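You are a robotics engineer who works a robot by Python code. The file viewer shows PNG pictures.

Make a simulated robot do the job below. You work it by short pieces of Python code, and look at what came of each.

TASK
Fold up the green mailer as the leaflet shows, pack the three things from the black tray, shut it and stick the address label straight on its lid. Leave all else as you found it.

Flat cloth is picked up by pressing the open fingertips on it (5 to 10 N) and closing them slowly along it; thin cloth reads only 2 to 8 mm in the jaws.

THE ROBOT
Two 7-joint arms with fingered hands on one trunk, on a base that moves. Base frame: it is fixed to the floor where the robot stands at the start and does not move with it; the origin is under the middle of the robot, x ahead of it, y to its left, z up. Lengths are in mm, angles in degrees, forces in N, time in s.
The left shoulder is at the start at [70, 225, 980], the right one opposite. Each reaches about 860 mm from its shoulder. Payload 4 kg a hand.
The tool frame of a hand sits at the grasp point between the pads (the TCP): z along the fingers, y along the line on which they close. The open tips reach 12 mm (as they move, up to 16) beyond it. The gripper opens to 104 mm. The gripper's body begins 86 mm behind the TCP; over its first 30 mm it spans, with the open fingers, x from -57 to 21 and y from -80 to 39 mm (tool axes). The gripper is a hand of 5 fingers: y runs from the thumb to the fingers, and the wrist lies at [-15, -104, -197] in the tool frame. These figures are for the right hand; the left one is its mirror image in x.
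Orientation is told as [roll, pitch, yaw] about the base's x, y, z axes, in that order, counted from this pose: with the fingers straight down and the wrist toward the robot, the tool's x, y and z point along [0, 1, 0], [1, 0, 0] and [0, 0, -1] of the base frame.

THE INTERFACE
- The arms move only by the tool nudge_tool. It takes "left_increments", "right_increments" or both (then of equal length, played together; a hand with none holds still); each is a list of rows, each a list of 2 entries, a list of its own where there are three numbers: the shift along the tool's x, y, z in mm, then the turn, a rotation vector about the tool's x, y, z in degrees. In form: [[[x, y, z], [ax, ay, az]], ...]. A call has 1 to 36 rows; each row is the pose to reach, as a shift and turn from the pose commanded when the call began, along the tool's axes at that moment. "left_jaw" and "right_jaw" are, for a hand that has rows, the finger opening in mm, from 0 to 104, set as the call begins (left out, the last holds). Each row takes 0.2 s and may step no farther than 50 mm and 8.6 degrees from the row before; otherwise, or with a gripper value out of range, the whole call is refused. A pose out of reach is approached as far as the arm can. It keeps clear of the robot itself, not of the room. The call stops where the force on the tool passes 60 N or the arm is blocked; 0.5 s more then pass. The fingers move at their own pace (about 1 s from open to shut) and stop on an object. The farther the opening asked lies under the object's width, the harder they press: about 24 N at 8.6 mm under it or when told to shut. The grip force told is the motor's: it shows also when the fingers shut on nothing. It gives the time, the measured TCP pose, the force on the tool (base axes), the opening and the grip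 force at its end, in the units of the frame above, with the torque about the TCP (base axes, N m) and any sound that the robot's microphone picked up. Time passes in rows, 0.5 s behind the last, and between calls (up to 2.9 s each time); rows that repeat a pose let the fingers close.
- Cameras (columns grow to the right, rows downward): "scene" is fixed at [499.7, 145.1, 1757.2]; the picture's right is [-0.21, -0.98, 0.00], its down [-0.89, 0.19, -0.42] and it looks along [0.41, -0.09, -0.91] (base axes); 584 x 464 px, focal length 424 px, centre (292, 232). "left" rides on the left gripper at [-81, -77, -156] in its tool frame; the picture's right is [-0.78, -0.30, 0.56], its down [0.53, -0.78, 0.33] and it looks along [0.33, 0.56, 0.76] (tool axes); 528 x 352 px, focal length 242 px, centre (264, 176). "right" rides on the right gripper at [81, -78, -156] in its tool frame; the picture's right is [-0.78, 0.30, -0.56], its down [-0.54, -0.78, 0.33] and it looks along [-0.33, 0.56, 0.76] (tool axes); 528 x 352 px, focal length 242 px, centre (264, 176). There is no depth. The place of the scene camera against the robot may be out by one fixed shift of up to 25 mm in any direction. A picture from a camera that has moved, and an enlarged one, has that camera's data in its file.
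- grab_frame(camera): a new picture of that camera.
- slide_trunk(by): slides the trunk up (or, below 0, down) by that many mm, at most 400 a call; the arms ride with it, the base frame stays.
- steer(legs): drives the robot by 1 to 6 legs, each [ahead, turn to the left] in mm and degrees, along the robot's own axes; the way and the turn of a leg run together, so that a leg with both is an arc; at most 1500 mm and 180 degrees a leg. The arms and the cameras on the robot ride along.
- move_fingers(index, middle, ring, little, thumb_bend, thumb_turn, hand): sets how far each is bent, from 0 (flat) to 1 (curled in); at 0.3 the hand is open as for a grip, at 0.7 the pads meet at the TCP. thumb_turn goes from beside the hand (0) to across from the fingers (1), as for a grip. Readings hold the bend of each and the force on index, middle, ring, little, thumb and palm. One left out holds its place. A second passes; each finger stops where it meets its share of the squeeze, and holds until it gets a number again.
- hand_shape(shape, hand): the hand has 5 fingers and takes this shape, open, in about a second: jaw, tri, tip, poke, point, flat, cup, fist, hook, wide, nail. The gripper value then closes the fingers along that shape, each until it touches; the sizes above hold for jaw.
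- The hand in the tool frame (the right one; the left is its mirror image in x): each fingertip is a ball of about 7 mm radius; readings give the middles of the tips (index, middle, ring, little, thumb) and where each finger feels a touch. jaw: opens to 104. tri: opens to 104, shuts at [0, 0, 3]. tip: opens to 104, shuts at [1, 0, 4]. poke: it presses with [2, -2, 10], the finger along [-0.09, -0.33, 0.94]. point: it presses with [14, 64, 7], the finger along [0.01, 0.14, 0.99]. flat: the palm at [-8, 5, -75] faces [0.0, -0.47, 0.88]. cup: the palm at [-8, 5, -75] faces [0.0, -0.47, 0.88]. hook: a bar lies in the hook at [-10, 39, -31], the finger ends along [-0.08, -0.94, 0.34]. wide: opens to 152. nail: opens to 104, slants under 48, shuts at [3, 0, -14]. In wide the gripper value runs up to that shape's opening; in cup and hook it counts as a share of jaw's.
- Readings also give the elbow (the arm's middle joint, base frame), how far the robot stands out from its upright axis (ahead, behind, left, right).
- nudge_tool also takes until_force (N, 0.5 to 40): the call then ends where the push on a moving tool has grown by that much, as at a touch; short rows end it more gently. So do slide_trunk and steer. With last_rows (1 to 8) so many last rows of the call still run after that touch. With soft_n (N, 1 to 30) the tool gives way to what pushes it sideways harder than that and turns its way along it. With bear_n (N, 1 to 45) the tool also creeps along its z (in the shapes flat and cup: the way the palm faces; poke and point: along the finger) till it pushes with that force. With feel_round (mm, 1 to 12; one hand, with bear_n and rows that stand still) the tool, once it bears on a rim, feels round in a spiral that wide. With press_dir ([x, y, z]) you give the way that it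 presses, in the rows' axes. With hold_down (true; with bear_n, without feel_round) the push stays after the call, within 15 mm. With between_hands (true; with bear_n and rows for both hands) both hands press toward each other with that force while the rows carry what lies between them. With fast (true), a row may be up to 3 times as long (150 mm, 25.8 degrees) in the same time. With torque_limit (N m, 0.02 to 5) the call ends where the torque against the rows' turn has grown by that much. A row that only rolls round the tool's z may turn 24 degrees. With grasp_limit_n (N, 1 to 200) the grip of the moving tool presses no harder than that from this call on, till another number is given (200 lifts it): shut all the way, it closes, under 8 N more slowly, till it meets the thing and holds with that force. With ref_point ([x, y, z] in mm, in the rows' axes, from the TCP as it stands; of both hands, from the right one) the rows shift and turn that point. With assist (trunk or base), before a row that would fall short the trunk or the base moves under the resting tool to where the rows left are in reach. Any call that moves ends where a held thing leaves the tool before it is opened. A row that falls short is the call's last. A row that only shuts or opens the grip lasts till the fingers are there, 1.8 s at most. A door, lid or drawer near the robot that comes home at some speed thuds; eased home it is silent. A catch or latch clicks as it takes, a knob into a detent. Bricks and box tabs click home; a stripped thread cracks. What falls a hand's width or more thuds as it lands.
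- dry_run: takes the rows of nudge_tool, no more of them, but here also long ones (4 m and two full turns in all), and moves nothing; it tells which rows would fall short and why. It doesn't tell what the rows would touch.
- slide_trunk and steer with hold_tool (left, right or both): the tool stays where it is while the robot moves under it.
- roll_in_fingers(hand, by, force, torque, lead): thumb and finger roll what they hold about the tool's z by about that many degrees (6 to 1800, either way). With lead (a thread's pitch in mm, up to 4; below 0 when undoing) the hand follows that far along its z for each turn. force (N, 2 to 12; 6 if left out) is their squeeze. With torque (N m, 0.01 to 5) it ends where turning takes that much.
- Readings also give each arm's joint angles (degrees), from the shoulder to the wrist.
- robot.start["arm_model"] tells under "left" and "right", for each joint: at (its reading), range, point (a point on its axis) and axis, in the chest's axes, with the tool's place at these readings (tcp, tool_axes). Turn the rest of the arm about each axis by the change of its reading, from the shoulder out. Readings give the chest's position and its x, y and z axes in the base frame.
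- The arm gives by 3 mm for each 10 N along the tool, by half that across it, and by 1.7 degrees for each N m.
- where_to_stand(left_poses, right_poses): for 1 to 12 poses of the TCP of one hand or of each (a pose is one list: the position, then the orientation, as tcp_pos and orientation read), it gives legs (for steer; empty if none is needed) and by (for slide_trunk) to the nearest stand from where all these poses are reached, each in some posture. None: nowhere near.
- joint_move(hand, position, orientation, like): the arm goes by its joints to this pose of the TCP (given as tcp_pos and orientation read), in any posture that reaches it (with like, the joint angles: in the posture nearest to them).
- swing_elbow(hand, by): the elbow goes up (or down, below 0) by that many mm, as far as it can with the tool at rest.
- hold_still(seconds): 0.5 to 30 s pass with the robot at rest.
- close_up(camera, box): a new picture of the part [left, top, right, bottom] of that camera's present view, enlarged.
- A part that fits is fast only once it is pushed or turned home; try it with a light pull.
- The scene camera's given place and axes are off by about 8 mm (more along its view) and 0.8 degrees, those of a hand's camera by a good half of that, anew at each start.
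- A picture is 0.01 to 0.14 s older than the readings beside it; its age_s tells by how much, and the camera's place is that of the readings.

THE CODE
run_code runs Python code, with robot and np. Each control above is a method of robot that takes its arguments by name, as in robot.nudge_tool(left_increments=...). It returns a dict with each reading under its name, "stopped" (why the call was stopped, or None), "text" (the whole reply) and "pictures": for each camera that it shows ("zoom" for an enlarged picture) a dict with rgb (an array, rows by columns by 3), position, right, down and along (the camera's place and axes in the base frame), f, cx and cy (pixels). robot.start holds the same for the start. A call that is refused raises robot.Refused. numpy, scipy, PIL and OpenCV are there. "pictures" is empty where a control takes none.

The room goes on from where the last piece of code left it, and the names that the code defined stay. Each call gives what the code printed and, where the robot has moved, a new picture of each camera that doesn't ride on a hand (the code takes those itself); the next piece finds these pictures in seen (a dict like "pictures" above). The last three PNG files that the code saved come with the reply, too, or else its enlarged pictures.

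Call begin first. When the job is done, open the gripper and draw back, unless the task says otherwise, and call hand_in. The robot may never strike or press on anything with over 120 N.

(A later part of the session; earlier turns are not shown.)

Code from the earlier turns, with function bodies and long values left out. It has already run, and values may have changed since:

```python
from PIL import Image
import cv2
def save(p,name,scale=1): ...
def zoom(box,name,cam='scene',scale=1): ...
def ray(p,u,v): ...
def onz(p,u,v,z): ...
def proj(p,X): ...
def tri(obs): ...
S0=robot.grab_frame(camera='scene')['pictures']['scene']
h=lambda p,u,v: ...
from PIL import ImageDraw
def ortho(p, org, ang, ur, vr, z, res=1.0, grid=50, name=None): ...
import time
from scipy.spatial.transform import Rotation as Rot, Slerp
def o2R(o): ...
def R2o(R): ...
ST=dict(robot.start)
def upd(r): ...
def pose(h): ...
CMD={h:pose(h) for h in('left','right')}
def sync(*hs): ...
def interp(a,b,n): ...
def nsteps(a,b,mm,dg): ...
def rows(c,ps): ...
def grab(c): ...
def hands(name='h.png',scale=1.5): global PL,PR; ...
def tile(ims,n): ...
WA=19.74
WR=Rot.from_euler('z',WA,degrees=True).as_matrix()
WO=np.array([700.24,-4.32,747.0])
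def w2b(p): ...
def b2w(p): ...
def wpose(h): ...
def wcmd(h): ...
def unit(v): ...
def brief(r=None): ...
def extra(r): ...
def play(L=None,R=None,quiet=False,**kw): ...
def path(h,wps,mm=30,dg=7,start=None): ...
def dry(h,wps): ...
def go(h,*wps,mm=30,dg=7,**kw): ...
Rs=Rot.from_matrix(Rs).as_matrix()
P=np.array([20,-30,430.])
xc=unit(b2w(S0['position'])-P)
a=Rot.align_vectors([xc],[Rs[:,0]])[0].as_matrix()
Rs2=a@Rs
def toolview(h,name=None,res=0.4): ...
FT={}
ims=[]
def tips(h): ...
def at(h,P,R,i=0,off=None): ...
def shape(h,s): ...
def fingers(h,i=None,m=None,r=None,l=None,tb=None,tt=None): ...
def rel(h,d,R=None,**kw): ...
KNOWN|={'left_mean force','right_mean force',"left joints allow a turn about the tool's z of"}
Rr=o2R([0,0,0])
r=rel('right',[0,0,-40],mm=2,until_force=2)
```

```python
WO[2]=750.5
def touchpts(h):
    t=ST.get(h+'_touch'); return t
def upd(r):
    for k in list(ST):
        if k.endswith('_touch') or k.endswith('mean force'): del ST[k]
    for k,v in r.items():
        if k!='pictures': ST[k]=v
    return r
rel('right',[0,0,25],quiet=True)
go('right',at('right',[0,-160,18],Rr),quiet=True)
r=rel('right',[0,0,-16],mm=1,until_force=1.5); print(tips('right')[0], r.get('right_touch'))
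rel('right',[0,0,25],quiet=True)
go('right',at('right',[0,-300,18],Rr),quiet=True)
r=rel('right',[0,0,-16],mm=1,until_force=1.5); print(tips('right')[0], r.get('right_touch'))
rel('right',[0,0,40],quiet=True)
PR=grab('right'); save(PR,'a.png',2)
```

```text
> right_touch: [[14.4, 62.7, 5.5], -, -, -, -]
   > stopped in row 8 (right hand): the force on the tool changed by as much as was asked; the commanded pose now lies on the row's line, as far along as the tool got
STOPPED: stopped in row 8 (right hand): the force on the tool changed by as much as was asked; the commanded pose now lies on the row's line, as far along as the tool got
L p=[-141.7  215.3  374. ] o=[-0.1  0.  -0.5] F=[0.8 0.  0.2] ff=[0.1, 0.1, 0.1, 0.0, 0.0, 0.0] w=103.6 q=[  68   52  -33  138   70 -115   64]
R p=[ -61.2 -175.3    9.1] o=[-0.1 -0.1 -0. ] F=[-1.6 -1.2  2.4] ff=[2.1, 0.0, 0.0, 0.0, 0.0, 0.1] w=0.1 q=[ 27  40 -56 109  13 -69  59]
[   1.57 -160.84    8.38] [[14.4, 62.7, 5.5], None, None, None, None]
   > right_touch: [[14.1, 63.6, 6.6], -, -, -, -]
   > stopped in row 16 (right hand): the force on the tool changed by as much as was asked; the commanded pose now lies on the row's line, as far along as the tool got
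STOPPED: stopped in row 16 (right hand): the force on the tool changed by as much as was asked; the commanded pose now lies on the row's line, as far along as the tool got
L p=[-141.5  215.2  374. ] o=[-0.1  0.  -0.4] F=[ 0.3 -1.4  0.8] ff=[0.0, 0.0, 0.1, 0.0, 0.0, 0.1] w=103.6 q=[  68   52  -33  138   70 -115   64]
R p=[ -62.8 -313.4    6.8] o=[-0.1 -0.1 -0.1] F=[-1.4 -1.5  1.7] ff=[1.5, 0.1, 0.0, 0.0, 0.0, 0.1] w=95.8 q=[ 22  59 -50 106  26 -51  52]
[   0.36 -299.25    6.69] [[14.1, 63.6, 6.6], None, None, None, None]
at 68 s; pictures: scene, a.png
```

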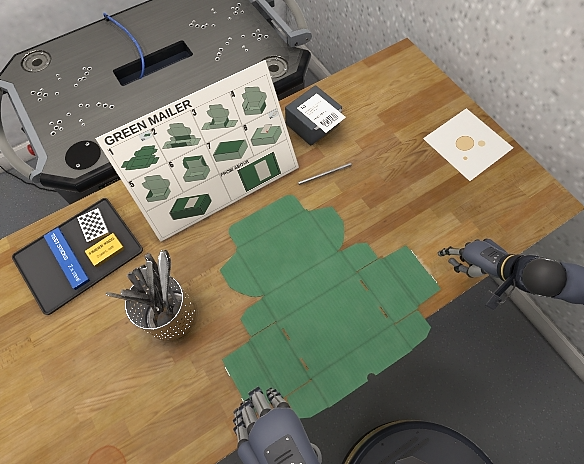

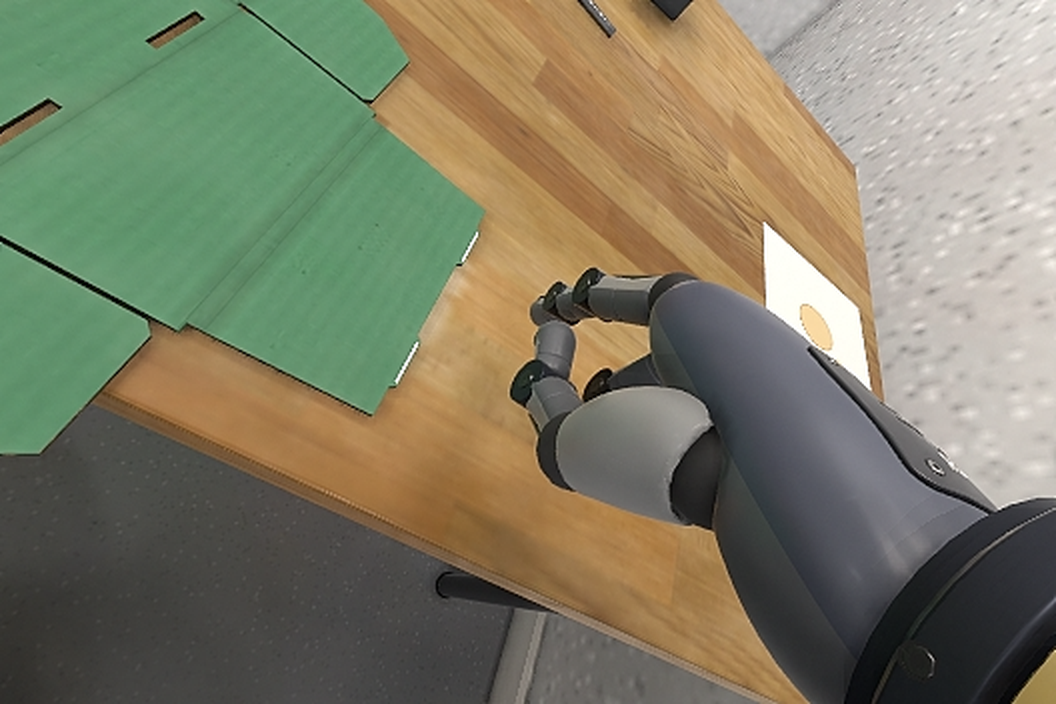

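```python
def mir(P): return [(u,-v) for u,v in P]
PAN={} # name:(parent,hinge point,axis,poly)
PAN['floor']=(None,None,None,[(-75,-120),(-75,120),(75,120),(75,-120)])
PAN['front']=('floor',(-75,0),(0,1,0),[(-75,-117),(-147,-117),(-147,-10),(-137,-5),(-137,5),(-147,10),(-147,117),(-75,117)])
PAN['back']=('floor',(75,0),(0,-1,0),[(75,-117),(147,-117),(147,117),(75,117)])
PAN['lid']=('back',(147,0),(0,-1,0),[(147,-108.5),(293,-108.5),(293,108.5),(147,108.5)])
PAN['tuck']=('lid',(293,0),(0,-1,0),[(293,-104),(338,-104),(353,-98),(359,-84),(359,84),(353,98),(338,104),(293,104)])
for s,g in(('L',1),('R',-1)):
    f=(lambda P:P) if g>0 else mir
    ear=[(79,117),(79,184),(82,187),(129,187),(141,163),(145,117)]
    PAN['fe'+s]=('front',(0,117*g),(g,0,0),f([(-u,v) for u,v in ear]))
    PAN['be'+s]=('back',(0,117*g),(g,0,0),f(ear))
    PAN['wing'+s]=('lid',(0,108.5*g),(g,0,0),f([(149,108.5),(152,122),(160,135),(185,156),(211,171),(264,171),(286,108.5)]))
    PAN['side'+s]=('floor',(0,120*g),(g,0,0),f([(-76,120),(-76,192),(76,192),(76,120)]))
    PAN['br'+s]=('side'+s,(0,192*g),(g,0,0),f([(-72,192),(-72,199),(72,199),(72,192)]))
    PAN['in'+s]=('br'+s,(0,199*g),(g,0,0),f([(-72,199),(-69,269),(-52,269),(-52,272),(-27,272),(-27,269),(27,269),(27,272),(52,272),(52,269),(69,269),(72,199)]))
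BOX=dict(u=0,v=0,yaw=0,z=1.5)
def frames(B):
    T={}
    M=np.eye(4);M[:3,:3]=Rot.from_euler('xyz',[B.get('roll',0),B.get('pitch',0),B['yaw']],degrees=True).as_matrix();M[:3,3]=[B['u'],B['v'],B['z']];T['floor']=M
    for k,(par,hp,ax,_) in PAN.items():
        if par is None: continue
        Rm=Rot.from_rotvec(np.array(ax)*np.radians(B.get(k,0))).as_matrix();h_=np.array([*hp,0.])
        M=np.eye(4);M[:3,:3]=Rm;M[:3,3]=h_-Rm@h_;T[k]=T[par]@M
    return T
def pp(B,k,u,v,n=0,T=None):
    T=T or frames(B); return (T[k]@np.array([u,v,n,1.]))[:3]
def polys(B):
    T=frames(B); return {k:(np.c_[np.array(PAN[k][3]),np.zeros(len(PAN[k][3])),np.ones(len(PAN[k][3]))]@T[k].T)[:,:3] for k in PAN}
def overlay(p,B,scale=2,caps=None,col=(255,0,255)):
    I=Image.fromarray(p['rgb']).resize((int(p['rgb'].shape[1]*scale),int(p['rgb'].shape[0]*scale)),Image.LANCZOS);d=ImageDraw.Draw(I)
    if B:
      for k,P in polys(B).items():
        X=w2b(P)
        for a,b in zip(X,np.roll(X,-1,0)):
            if min((a-p['position'])@p['along'],(b-p['position'])@p['along'])<10: continue
            d.line([tuple(proj(p,a)*scale),tuple(proj(p,b)*scale)],fill=col)
    for n,a,b,r_ in caps or []:
        d.line([tuple(proj(p,w2b(a))*scale),tuple(proj(p,w2b(b))*scale)],fill=(0,255,255))
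    return np.array(I)
# hand capsule model (right hand, tool frame)
MCP=[(6,30,-82),(-11,32,-84),(-27,29,-82),(-42,22,-76)]
LEN=[(45,26,18),(50,29,19),(47,27,18),(37,21,17)]
bs=[0,.15,.3,.5,.7,.85,1.0]
TIPT={0:[(11,97,-25),(7.7,79,-9.4),(6,59,2.2),(6.4,35,3.6),(5.8,8,4.4),(5,-7,-10),(5.8,-6,-56)]}
def fjoints(i,tip,bend):
    m=np.array(MCP[i],float);l1,l2,l3=LEN[i];tip=np.array(tip,float)
    a3=np.radians(np.interp(bend,[0,.15,.3,.5,.7,.8,.92,1],[45,19,7,-24,-35,-60,-150,-160]))
    dip=tip-l3*np.array([0,np.sin(a3),np.cos(a3)])
    d=dip-m;D=np.linalg.norm(d);e=d/D
    if D>=l1+l2: pip=m+e*l1*D/(l1+l2)
    else:
        a=(l1*l1-l2*l2+D*D)/(2*D);hh=np.sqrt(max(l1*l1-a*a,0));n=unit([0,e[2],-e[1]]);pip=m+e*a+n*hh
    return m,pip,dip,tip
def handcaps(h,ft=None,bend=None):
    sg=np.array([1,1,1.]) if h=='right' else np.array([-1,1,1.])
    ft=np.array(ft if ft is not None else ST[h+'_fingertips'])*sg; bend=bend if bend is not None else ST[h+'_bend']
    C=[]
    for i,n in enumerate(['idx','mid','rng','lit']):
        m,pi,di,t=fjoints(i,ft[i],bend[i]); C+=[(n+'1',m,pi,9),(n+'2',pi,di,8),(n+'3',di,t,7)]
        C.append(('palm',np.array([-15+(MCP[i][0]+18)*0.6,-45,-122.]),m+[0,-5,-3],15))
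    tt=bend[5];cm=np.array([8,-29,-101.])
    mc=np.array([np.interp(tt,[0,.5,.87,1],[32,24,14,2]),np.interp(tt,[0,.55,.9,1],[8,8,-40,-43]),np.interp(tt,[0,.55,.9,1],[-72,-72,-54,-53])])
    if tt>0.5 and ft[4][1]>20: mc=np.array([26,12,-74.])
    d=ft[4]-mc;D=np.linalg.norm(d);ip=mc+d*0.6
    if D<52:
        n=np.array([0.3,-0.5,0.8]) if mc[1]<-20 else np.array([1,0,0.]); n=unit(n-(n@d)*d/D**2); ip=ip+n*np.sqrt(max(33**2-(0.6*D)**2,0))
    C+=[('th1',cm*0.8+mc*0.2,mc,15),('th2',mc,ip,9),('th3',ip,ft[4],7.5)]
    C+=[('flange',np.array([-15,-68,-148.]),np.array([-15,-104,-197.]),42),('cam',np.array([81,-78,-156.])+[8,-14,-10],np.array([86,-88,-170.]),30),('stalk',np.array([10,-85,-165.]),np.array([86,-88,-170.]),10)]
    return [(n,np.array(a)*sg,np.array(b)*sg,r_) for n,a,b,r_ in C]
def placed(C,ps): p,R=ps; return [(n,p+R@a,p+R@b,r_) for n,a,b,r_ in C]
def samples(C):
    P=[];Rr_=[];N=[]
    for n,a,b,r_ in C:
        k=max(2,int(np.linalg.norm(b-a)/4)+1)
        for t in np.linspace(0,1,k): P.append(a+(b-a)*t);Rr_.append(r_);N.append(n)
    return np.array(P),np.array(Rr_),N
def polydist(Q,poly):
    poly=np.array(poly,float);A=poly;Bq=np.roll(poly,-1,0);d=Bq-A
    t=np.clip(((Q[:,None]-A)*d).sum(-1)/(d*d).sum(-1),0,1);D=np.linalg.norm(Q[:,None]-(A+t[...,None]*d),axis=-1).min(1)
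    c=((A[:,1]>Q[:,None,1])!=(Bq[:,1]>Q[:,None,1]))&(Q[:,None,0]<d[:,0]*(Q[:,None,1]-A[:,1])/(d[:,1]+1e-12)+A[:,0])
    return np.where(c.sum(1)%2==1,0,D)
OBST=[('cutlery',np.array([215,325,0.]),np.array([215,325,160.]),75)]
def clear(C,B,other=None,thr=8):
    P,Rr_,N=samples(C);T=frames(B);out=[]
    for k in PAN:
        Q=(P-T[k][:3,3])@T[k][:3,:3];D=np.hypot(polydist(Q[:,:2],PAN[k][3]),Q[:,2])-Rr_-1.5;j=D.argmin()
        if D[j]<thr: out.append((k,N[j],round(D[j],1)))
    D=np.hypot(np.maximum(-108-P[:,0],0),np.maximum(P[:,2],0))-Rr_;j=D.argmin()
    if D[j]<thr: out.append(('table',N[j],round(D[j],1)))
    for nm,O,th in(('other',other,thr+10),('obst',OBST,thr+15)):
        if O:
            P2,R2,N2=samples(O);D=np.linalg.norm(P[:,None]-P2,axis=-1)-Rr_[:,None]-R2;j,k=np.unravel_index(D.argmin(),D.shape)
            if D[j,k]<th: out.append((nm+':'+N2[k],N[j],round(D[j,k],1)))
    return [(a,b,float(c)) for a,b,c in out]
def nowcaps(h): return placed(handcaps(h),wpose(h))
def szoom(c=(30,0,40),half=130):
    q=proj(S0,w2b(c)); hw=half*584/464
    x0=int(np.clip(q[0]-hw,0,584-2*hw));y0=int(np.clip(q[1]-half,0,464-2*half))
    return robot.close_up(camera='scene',box=[x0,y0,int(x0+2*hw),int(y0+2*half)])['pictures']['zoom']
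Z=szoom((0,-100,0),140); save(overlay(Z,BOX,caps=nowcaps('right')),'a.png')
PL=grab('left');save(np.vstack([overlay(PL,BOX),overlay(PR,BOX,caps=nowcaps('right'))]),'b.png')
print(b2w(onz(S0,160,318,750)),b2w(onz(S0,153,300,870)))
```

```text
[232.25 349.01  -0.5 ] [231.76 328.65 119.5 ]
at 68 s; pictures: a.png, b.png
```

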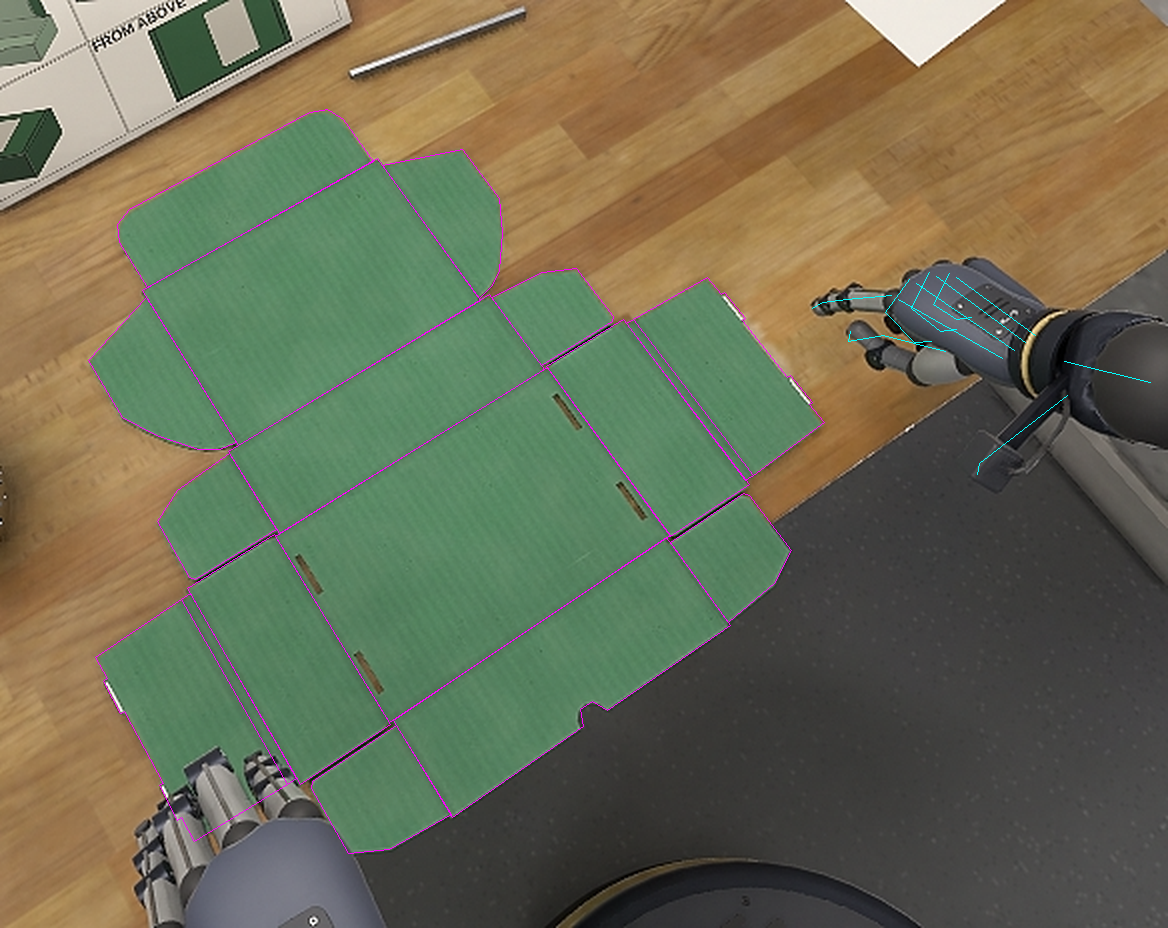

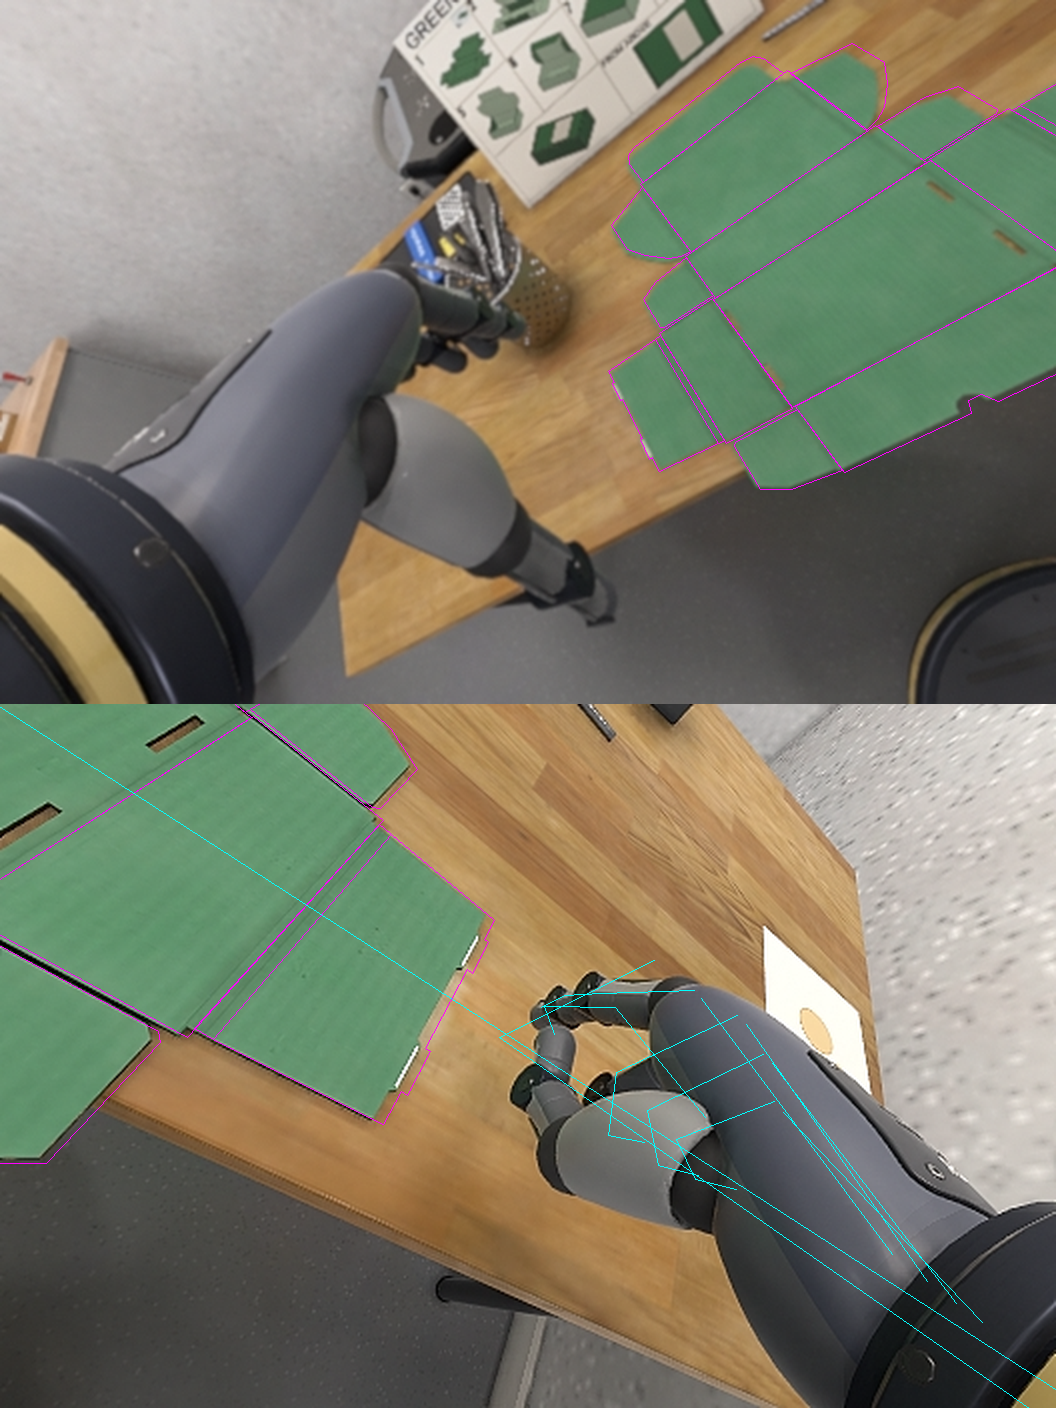

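```python
t0=time.time()
OBST=[('cutlery',np.array([232,340,0.]),np.array([232,335,170.]),75)]
CAMP={'right':np.array([81,-78,-156.]),'left':np.array([-81,-77,-156.])}
VIEWS=[]
def view(c):
    r=robot.grab_frame(camera=c); p=r['pictures'][c]; p=dict(p); p['cam']=c; return p
go('right',(np.array([-60,-260,200.]),o2R([0,0,0])),quiet=True)
for h,g in(('right',-1),('left',1)):
    for P,o in [([-40,200,220],[0,0,0]),([0,170,120],[0,0,-20]),([20,150,200],[0,15,-45]),([-80,130,150],[10,-10,10]),([-100,220,100],[0,-10,-15]),([40,120,250],[0,25,0]),([0,60,130],[-15,15,-70])]:
        P=np.array(P,float)*[1,g,1];o=np.array(o,float)*[g,1,g]
        r=go(h,(P,o2R(o)),mm=45,dg=8,quiet=True)
        upd(robot.hold_still(seconds=0.5))
        VIEWS.append(view(h)); print(h,np.round(wpose(h)[0]-P,1))
    go(h,(np.array([-100,260*g,230.]),o2R([0,0,0])),mm=45,dg=8,quiet=True)
ZS=dict(szoom((70,0,0),125));ZS['cam']='scene'
save(tile([v['rgb'] for v in VIEWS],4),'a.png',0.8); print(time.time()-t0)
```

```text
right [ 1.6 -3.7 -3.9]
right [-0.5 -3.6 -1.8]
right [-0.9 -2.1 -4.3]
right [-2.7 -2.  -1. ]
right [-2.3 -2.8 -2.9]
right [ 0.4  1.7 -2.6]
right [ 0.5  0.9 -2.9]
left [-1.9  2.   0.5]
left [-0.2 -1.9 -0.4]
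left [-1.6 -1.9 -1.5]
left [-0.3 -0.8 -2. ]
left [-2.  -0.5 -0.5]
left [-0.9 -1.4 -1.2]
left [-0.1  0.3  0.2]
66.05028557777405
at 102 s; pictures: scene, a.png
```

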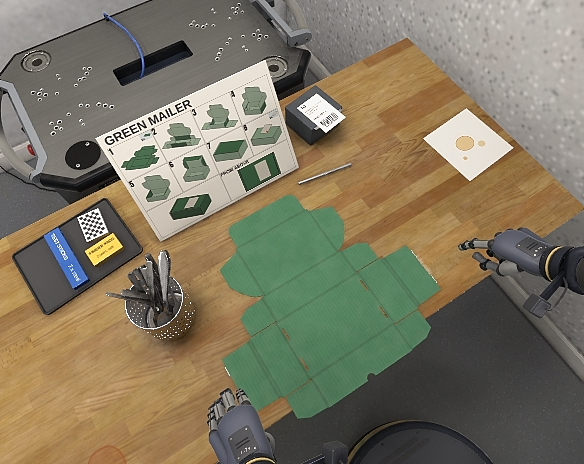

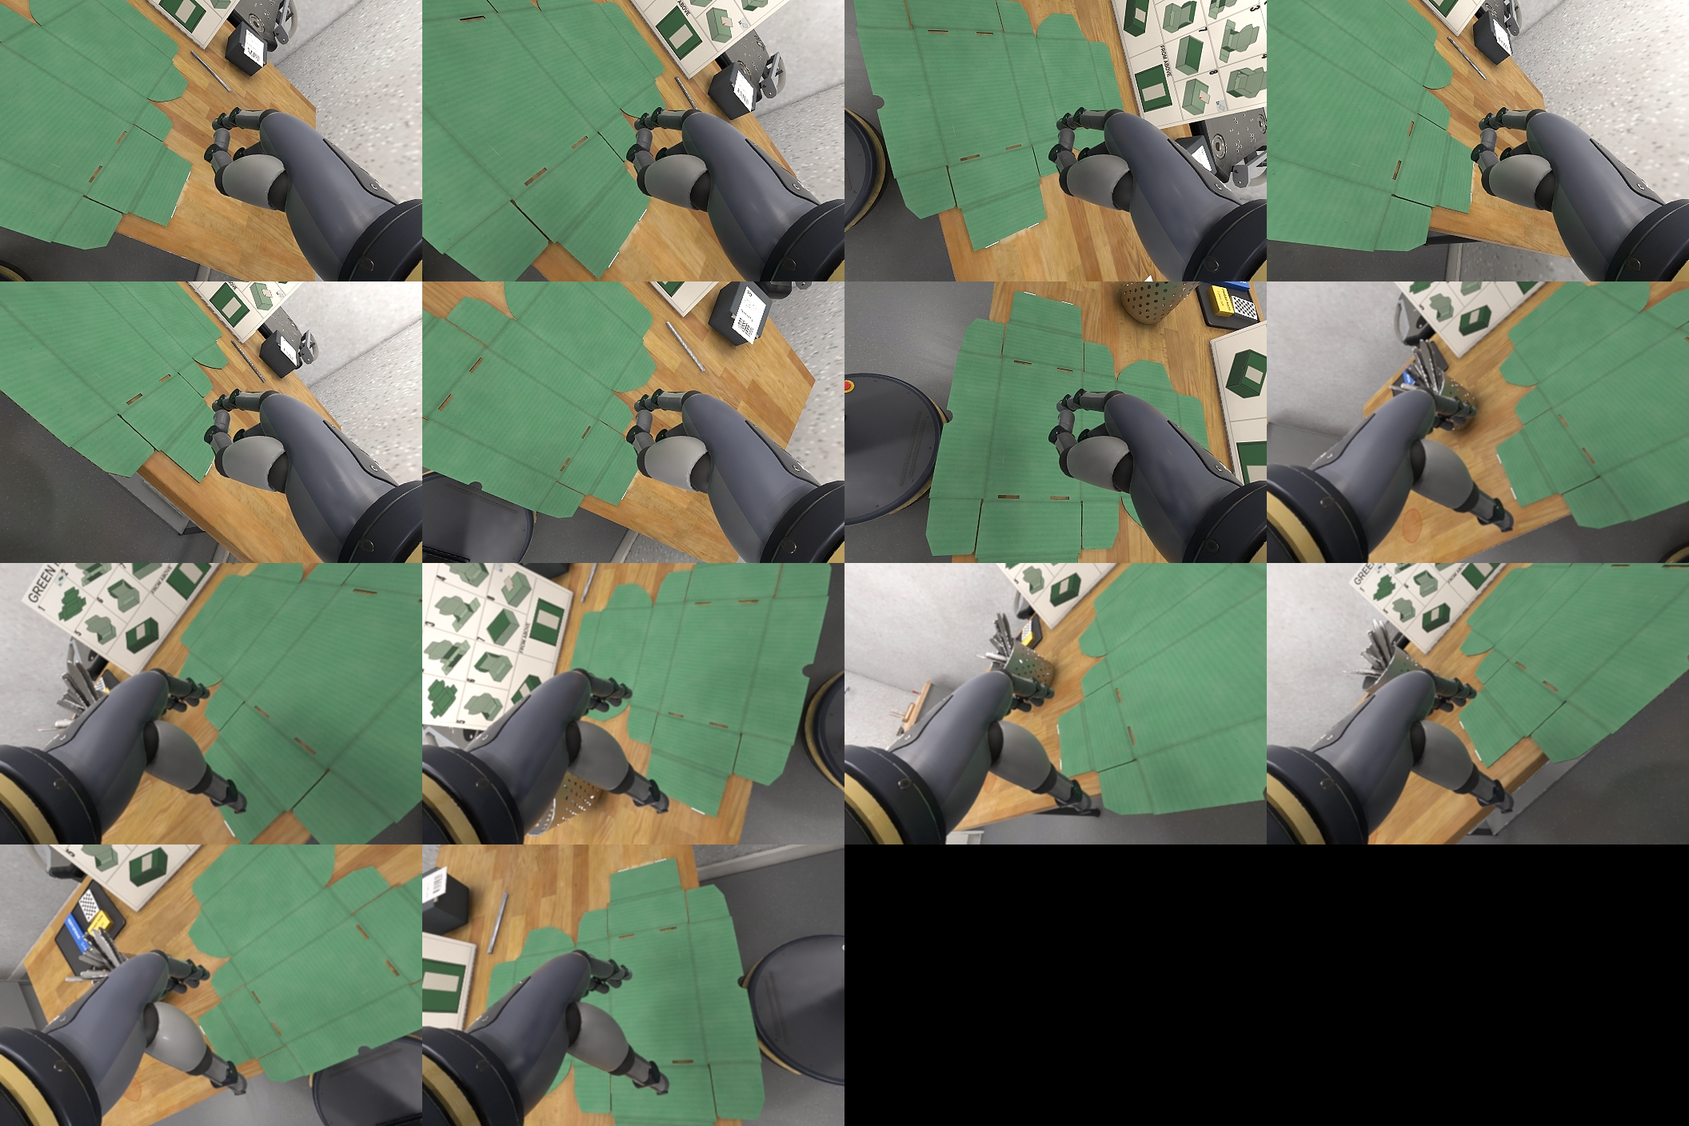

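```python
from scipy.optimize import least_squares
from scipy import ndimage as ndi
sync()
def gmask(rgb):
    a=rgb.astype(float); s=a.sum(-1)+1
    g=(a[...,1]-np.maximum(a[...,0],a[...,2]))/s
    return g>0.035
def sdf(m): return ndi.distance_transform_edt(~m)-ndi.distance_transform_edt(m)+np.where(m,0.5,-0.5)
# outline of the flat blank
def outline():
    pts=[]
    for k in PAN:
        P=np.array(PAN[k][3],float)
        for a,b in zip(P,np.roll(P,-1,0)):
            n=int(np.linalg.norm(b-a)/5)
            if n<3: continue
            for t in np.linspace(0,1,n+2)[1:-1]:
                q=a+(b-a)*t
                if k.startswith('in') and abs(q[1])>268 and 22<abs(q[0])<57: continue
                if k.startswith('wing') and q[0]<208: continue
                if all(polydist(q[None],PAN[j][3])[0]>8 for j in PAN if j!=k): pts.append(q)
    return np.array(pts)
OL=outline();print(len(OL))
def corr(p,c):
    Rm=np.column_stack([p['right'],p['down'],p['along']]);q=dict(p)
    q['position']=np.array(p['position'])+Rm@c[:3];R2=Rm@Rot.from_rotvec(np.radians(c[3:6])).as_matrix()
    q['right'],q['down'],q['along']=R2.T;return q
allv=VIEWS+[ZS]
for v in allv:
    m=gmask(v['rgb']); v['sdf']=sdf(m)
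    a=v['rgb'].astype(float); 
    hm=np.zeros(m.shape,np.uint8)
    if v['cam']=='right': cv2.fillPoly(hm,[np.array([(250,130),(360,125),(528,240),(528,352),(400,352),(340,270),(250,245)])],1)
    if v['cam']=='left': cv2.fillPoly(hm,[np.array([(0,215),(180,120),(275,145),(275,185),(250,215),(320,290),(315,325),(180,290),(130,352),(0,352)])],1)
    v['hm']=hm
def blankpts(x): 
    c,s=np.cos(np.radians(x[2])),np.sin(np.radians(x[2])); P=OL*x[3]
    return w2b(np.c_[x[0]+c*P[:,0]-s*P[:,1],x[1]+s*P[:,0]+c*P[:,1],np.full(len(P),2.5)])
IDX={'left':4,'right':10,'scene':16}
x0=np.zeros(22);x0[3]=1
def select(x):
    X=blankpts(x)
    for v in allv:
        q=corr(v,x[IDX[v['cam']]:][:6]);uv=proj(q,X);H,W=v['hm'].shape
        ok=(uv[:,0]>4)&(uv[:,0]<W-4)&(uv[:,1]>4)&(uv[:,1]<H-4)&((X-q['position'])@q['along']>20)
        i=np.where(ok)[0]; i=i[v['hm'][uv[i,1].astype(int),uv[i,0].astype(int)]==0]; v['sel']=i
def res(x):
    X=blankpts(x);out=[]
    for v in allv:
        q=corr(v,x[IDX[v['cam']]:][:6]);uv=proj(q,X[v['sel']])
        out.append(ndi.map_coordinates(v['sdf'],[uv[:,1]-.5,uv[:,0]-.5],order=1,mode='nearest'))
    pri=np.r_[x[4:7]/4,x[7:10]/.5,x[10:13]/4,x[13:16]/.5,x[16:19]/10,x[19:22]/.8]*2
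    return np.r_[np.concatenate(out),pri]
x=x0.copy()
for it in range(3):
    select(x); s=least_squares(res,x,loss='soft_l1',f_scale=0.7,x_scale=np.r_[1,1,.2,.003,[1,1,1,.2,.2,.2]*3],diff_step=None); x=s.x
print(np.round(x[:4],4),x[4:10],x[10:16],x[16:]); print(np.median(np.abs(res(x0))),np.median(np.abs(res(x))))
for v in allv:
    q=corr(v,x[IDX[v['cam']]:][:6]);uv=proj(q,blankpts(x)[v['sel']]);e=ndi.map_coordinates(v['sdf'],[uv[:,1]-.5,uv[:,0]-.5],order=1);print(v['cam'],len(e),np.round(np.median(e),2),np.round(np.median(abs(e)),2))
XC=x.copy()
```

```text
309
[0.38 4.26 0.05 0.98] [-1.99 -2.65 -5.52 -0.09 -0.18  0.26] [-1.68 -4.25  0.68 -0.44  0.12  0.08] [-3.62  4.5  12.91  0.07  0.04 -0.09]
1.7393749441421704 0.44194639698613997
right 163 0.1 0.35
right 105 0.14 0.36
right 184 -0.2 0.36
right 135 -0.43 0.53
right 133 0.02 0.28
right 153 0.11 0.29
right 213 0.21 0.38
left 173 -0.43 0.68
left 110 0.21 0.51
left 187 -0.02 0.42
left 138 0.71 0.85
left 148 0.35 0.47
left 160 -0.05 0.63
left 202 -0.11 0.48
scene 309 -0.08 0.29
at 102 s; pictures: none, as the robot has not moved
```

```python
print('%.4f'%XC[3]); SC=XC[3]
CC={k:XC[i:i+6] for k,i in IDX.items()}
WO=w2b([XC[0],XC[1],0]); WA+=XC[2]; WR=Rot.from_euler('z',WA,degrees=True).as_matrix()
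PAN0=dict(PAN)
PAN={k:(a,None if b is None else tuple(np.array(b)*SC),c,[tuple(np.array(q)*SC) for q in d]) for k,(a,b,c,d) in PAN0.items()}
def view(c,box=None):
    p=dict(robot.grab_frame(camera=c)['pictures'][c] if box is None else robot.close_up(camera=c,box=[int(b) for b in box])['pictures']['zoom'])
    p=corr(p,CC[c]);p['cam']=c;return p
S0c=corr(S0,CC['scene'])
def szoom(c=(30,0,40),half=130):
    q=proj(S0c,w2b(c)); hw=half*584/464
    x0=int(np.clip(q[0]-hw,0,584-2*hw));y0=int(np.clip(q[1]-half,0,464-2*half))
    return view('scene',[x0,y0,x0+2*hw,y0+2*half])
ims=[]
for h in('left','right'):
    Z=szoom(tips(h)[0],40); I=Image.fromarray(Z['rgb']);d=ImageDraw.Draw(I)
    for t in tips(h):
        u,v=proj(Z,w2b(t));rr=7*Z['f']/((w2b(t)-Z['position'])@Z['along']);d.ellipse([u-rr,v-rr,u+rr,v+rr],outline=(255,0,0))
    ims.append(np.array(I))
save(np.hstack(ims),'a.png',1.3)
Z=szoom((70,0,0),125)
ortho(Z,WO,WA,(-170,370),(-290,290),753,res=0.45,grid=20,name='b.png');
print(b2w(onz(S0c,500,265,750.5)))
```

```text
0.9849
[ -96.97 -430.77    0.  ]
at 102 s; pictures: a.png, b.png
```

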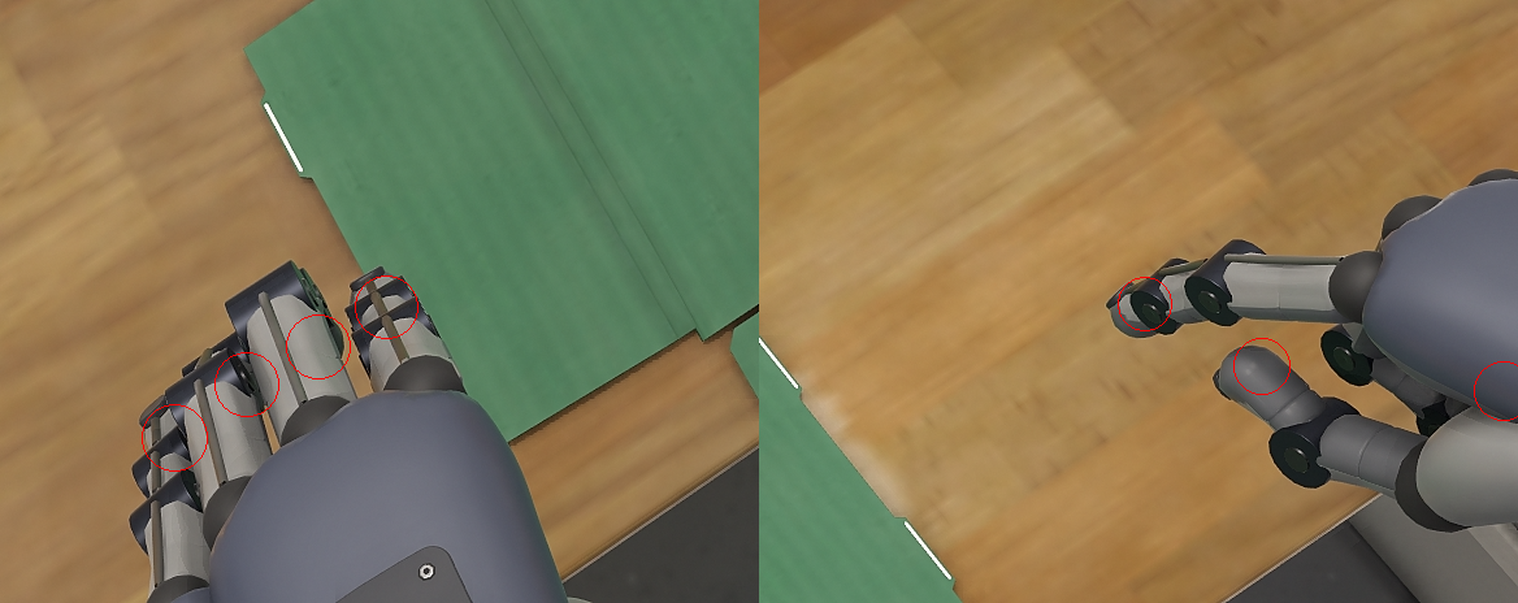

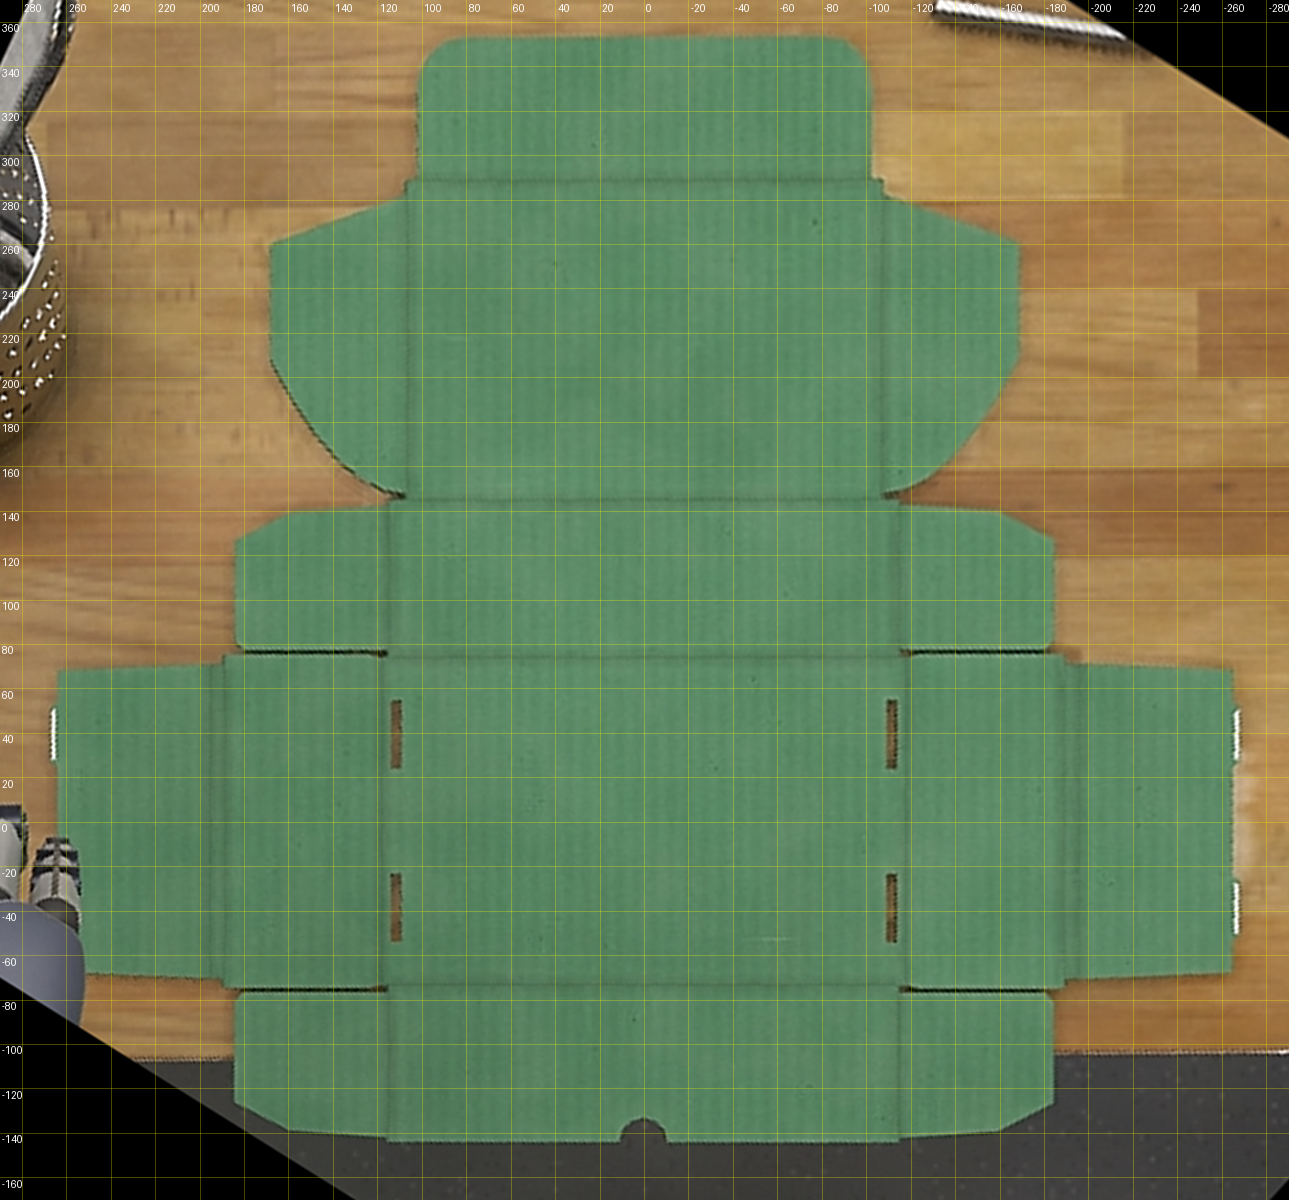

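```python
def arc(B,k,angles,u,v,off=-8.7):
    return [pp({**B,k:a},k,u,v,off) for a in angles]
shape('right','point'); fingers('right',i=0.0); print(ST['right_fingertips'],ST['right_bend'])
Rl=o2R([0,0,-80])
dry('left',[(np.array([20,35,120.]),Rl),(np.array([20,35,12.]),Rl)])
angs=[0,20,40,60,80,100,120]
pl=[at('right',P,o2R([0,np.interp(a,[0,120],[-42,0]),20])) for a,P in zip(angs,arc(BOX,'front',angs,-128,-70))]
pre=(pl[0][0]+[-50,0,-8],pl[0][1])
dry('right',[(pre[0]+[0,0,120],pre[1]),pre]+pl)
CL=placed(handcaps('left'),(np.array([20,35,13.]),Rl))
for a,q in zip(angs,pl): print(a,clear(placed(handcaps('right'),q),{**BOX,'front':a},CL), clear(CL,{**BOX,'front':a}))
```

```text
[[12.1, 93.3, -20.5], [-8.5, -7.0, -56.8], [-25.6, -10.4, -63.0], [-37.9, -9.7, -67.1], [17.5, 31.3, -27.1]] [0.03, 1.0, 1.0, 1.0, 0.99, 0.87]
left every row is in reach
left fingertips at the last pose, as now bent (base frame): [[732.0, -14.0, 757.0], [747.0, -7.0, 756.0], [762.0, 1.0, 760.0], [774.0, 11.0, 779.0], [679.0, 90.0, 758.0]]
right right hand would fall short: row 1 (row 1: joint 4 at its end (1 is at the shoulder); short by 198.0 mm and 32.0 degrees; another posture of the arm reaches the last pose; with assist the robot looks for a place from which the rows are in reach)
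right fingertips at the last pose, as now bent (base frame): [[674.0, -85.0, 805.0], [609.0, -164.0, 841.0], [617.0, -178.0, 847.0], [625.0, -187.0, 851.0], [621.0, -119.0, 811.0]]
0 [('front', 'idx2', -3.4)] [('floor', 'idx3', -0.8), ('table', 'idx3', 2.2)]
20 [('front', 'idx3', 0.2)] [('floor', 'idx3', -0.8), ('table', 'idx3', 2.2)]
40 [('front', 'idx3', 0.2)] [('floor', 'idx3', -0.8), ('table', 'idx3', 2.2)]
60 [('front', 'idx3', 0.2)] [('floor', 'idx3', -0.8), ('table', 'idx3', 2.2)]
80 [('front', 'idx3', 0.2)] [('floor', 'idx3', -0.8), ('table', 'idx3', 2.2)]
100 [('front', 'idx3', 0.2)] [('floor', 'idx3', -0.8), ('table', 'idx3', 2.2)]
120 [('front', 'idx3', 0.2)] [('floor', 'idx3', -0.8), ('table', 'idx3', 2.2)]
at 105 s; pictures: scene
```

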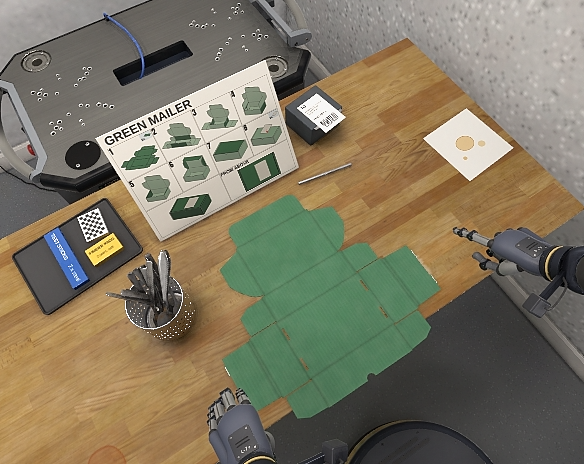

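```python
AM=robot.start['arm_model']
def rod(ax,a):
    K=np.array([[0,-ax[2],ax[1]],[ax[2],0,-ax[0]],[-ax[1],ax[0],0]]);return np.eye(3)+np.sin(a)*K+(1-np.cos(a))*K@K
for h in AM:
    AM[h]['_p']=np.array(AM[h]['point']);AM[h]['_a']=np.array([unit(a) for a in AM[h]['axis']]);AM[h]['_R']=Rot.from_matrix(np.array(AM[h]['tool_axes']).T).as_matrix();AM[h]['_r']=np.array(AM[h]['range'])
def chest(): return b2w(ST['chest position']),WR.T@np.array(ST['chest axes']).T
def fk(h,q,ch=None,full=False):
    m=AM[h];cp,cR=ch or chest();R=cR.copy();t=cp.copy();Ps=[];As=[]
    for i in range(7):
        Ps.append(t+R@m['_p'][i]);As.append(R@m['_a'][i])
        Q=rod(m['_a'][i],np.radians(q[i]-m['at'][i]));t=t+R@(m['_p'][i]-Q@m['_p'][i]);R=R@Q
    out=(t+R@np.array(m['tcp']),R@m['_R'])
    return (out,np.array(Ps),np.array(As)) if full else out
def ik(h,ps,q0=None,ch=None,it=60):
    m=AM[h];q=np.array(ST[h+'_joint angles'] if q0 is None else q0,float);lo,hi=m['_r'].T;mid=(lo+hi)/2;rg=(hi-lo)/2
    for k in range(it):
        (p,R),Ps,As=fk(h,q,ch,True)
        e=np.r_[ps[0]-p,200*Rot.from_matrix(ps[1]@R.T).as_rotvec()]
        J=np.vstack([np.cross(As,p-Ps).T,200*As.T])*np.pi/180
        s=(q-mid)/rg; w=1/(1+30*np.abs(s)**12)
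        Ji=(w[:,None]*J.T)@np.linalg.inv(J@(w[:,None]*J.T)+0.02*np.eye(6))
        dq=Ji@e+(np.eye(7)-Ji@J)@(-8*s**5)*(k<it-8)
        dq*=min(1,15/max(abs(dq).max(),1e-9));q=np.clip(q+dq,lo,hi)
    p,R=fk(h,q,ch);return q,np.linalg.norm(ps[0]-p)+200*Rot.from_matrix(ps[1]@R.T).magnitude()
def reach(h,wps,ch=None,q=None,show=True):
    out=[]
    for w in wps:
        q,e=ik(h,w,q,ch);lo,hi=AM[h]['_r'].T;mg=np.minimum(q-lo,hi-q);out.append((q,e,mg.min()))
        if show: print(h[0],np.round(q).astype(int),'err %.1f margin %.0f(j%d)'%(e,mg.min(),mg.argmin()+1),'elbow',np.round(fk(h,q,ch,True)[1][3]))
    return out
print(chest()[0]); print(fk('right',ST['right_joint angles'])[0],wpose('right')[0]); print(fk('left',ST['left_joint angles'])[0],wpose('left')[0])
reach('right',[(pre[0]+[0,0,120],pre[1]),pre]+pl);
cp,cR=chest()
for du,dz in [(-100,0),(-100,-100),(-150,-100)]:
    print(du,dz);reach('right',[(pre[0]+[0,0,120],pre[1]),pre]+pl[::3],ch=(cp+[du,0,dz],cR));
```

```text
[-557.93   -5.93  447.3 ]
[-101.85 -266.56  227.84] [-101.07 -265.9   226.5 ]
[-102.32  255.83  231.35] [-101.04  255.39  231.3 ]
r [ -6  47 -69 120 -79 -51 103] err 0.0 margin 24(j4) elbow [-512. -462.  211.]
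r [ -1  38 -76  93 -93 -54 125] err 0.0 margin 47(j7) elbow [-492. -419.  175.]
r [  3  37 -73  92 -90 -48 124] err 0.0 margin 48(j7) elbow [-472. -416.  173.]
r [ -3  40 -63 104 -74 -40 105] err 0.0 margin 40(j4) elbow [-499. -429.  182.]
r [ -4  42 -60 114 -52 -40  84] err 0.0 margin 30(j4) elbow [-499. -440.  191.]
r [  1  44 -60 121 -31 -47  68] err 0.0 margin 23(j4) elbow [-477. -449.  198.]
r [  8  44 -59 124 -13 -55  58] err 0.0 margin 20(j4) elbow [-449. -449.  202.]
r [ 15  42 -58 125   2 -63  50] err 0.0 margin 19(j4) elbow [-417. -443.  204.]
r [ 23  41 -59 122  14 -70  47] err 0.0 margin 22(j4) elbow [-381. -435.  211.]
-100 0
r [  0  41 -57 113 -66 -38  96] err 0.0 margin 31(j4) elbow [-581. -437.  188.]
r [  6  33 -68  86 -91 -41 127] err 0.0 margin 45(j7) elbow [-555. -398.  164.]
r [ 11  31 -66  82 -88 -37 127] err 0.0 margin 45(j7) elbow [-529. -389.  163.]
r [ 21  41 -66 109 -17 -43  68] err 0.0 margin 35(j4) elbow [-493. -437.  208.]
r [ 43  38 -69 104  27 -60  47] err 0.0 margin 40(j4) elbow [-403. -421.  252.]
-100 -100
r [  8  48 -59 131 -45 -48  79] err 0.0 margin 13(j4) elbow [-550. -467.  119.]
r [ -2  39 -54 109 -72 -34  99] err 0.0 margin 35(j4) elbow [-592. -425.   79.]
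r [  1  34 -48 105 -63 -28  92] err 0.0 margin 39(j4) elbow [-574. -406.   67.]
r [ 24  44 -59 124  -2 -56  56] err 0.0 margin 20(j4) elbow [-483. -452.  125.]
r [ 52  40 -65 113  37 -73  46] err 0.0 margin 31(j4) elbow [-380. -432.  190.]
-150 -100
r [ 14  45 -57 125 -37 -43  76] err 0.0 margin 19(j4) elbow [-574. -454.  112.]
r [  0  33 -47 103 -66 -26  94] err 0.0 margin 41(j4) elbow [-628. -400.   63.]
r [  5  29 -44  98 -57 -22  85] err 0.0 margin 46(j4) elbow [-601. -382.   56.]
r [ 32  42 -61 115   4 -52  55] err 0.0 margin 29(j4) elbow [-500. -442.  135.]
r [ 56  36 -67 103  41 -68  41] err 0.0 margin 41(j4) elbow [-409. -416.  200.]
at 105 s; pictures: none, as the robot has not moved
```

```python
print(ST['right_joint angles'])
pl=[at('right',P,o2R([0,np.interp(a,[0,120],[-38,0]),30])) for a,P in zip(angs,arc(BOX,'front',angs,-130,-70))]
pre=(pl[0][0]+[-35,0,-8],pl[0][1])
wp=[(np.array([-200,-200,70.]),o2R([0,-5,30])),(pre[0]+[0,0,30],o2R([0,-20,30])),pre]
reach('right',wp+pl)
dry('right',wp+pl);
```

```text
[49.2, 67.4, -48.8, 133.3, 50.1, -82.0, 57.6]
r [ 19  70 -60 137  16 -46  49] err 0.0 margin 7(j4) elbow [-444. -537.  330.]
r [ -4  45 -57 113 -35 -31  67] err 0.0 margin 31(j4) elbow [-501. -453.  202.]
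r [  2  44 -73  96 -95 -39 128] err 0.0 margin 44(j7) elbow [-480. -447.  197.]
r [  7  44 -74  95 -91 -36 127] err 0.0 margin 45(j7) elbow [-458. -446.  198.]
r [ -1  46 -61 106 -70 -27 102] err 0.0 margin 38(j4) elbow [-489. -456.  205.]
r [  3  49 -62 115 -41 -31  79] err 0.0 margin 29(j4) elbow [-473. -471.  220.]
r [ 11  52 -65 121 -20 -38  64] err 0.0 margin 23(j4) elbow [-446. -480.  234.]
r [ 18  52 -66 124  -2 -45  54] err 0.0 margin 20(j4) elbow [-419. -481.  242.]
r [ 25  50 -65 123  13 -53  45] err 0.0 margin 21(j4) elbow [-391. -474.  246.]
r [ 31  47 -65 120  25 -59  40] err 0.0 margin 24(j4) elbow [-364. -462.  248.]
right every row is in reach
right fingertips at the last pose, as now bent (base frame): [[675.0, -84.0, 807.0], [625.0, -173.0, 843.0], [635.0, -186.0, 849.0], [645.0, -194.0, 853.0], [629.0, -127.0, 813.0]]
at 105 s; pictures: scene
```

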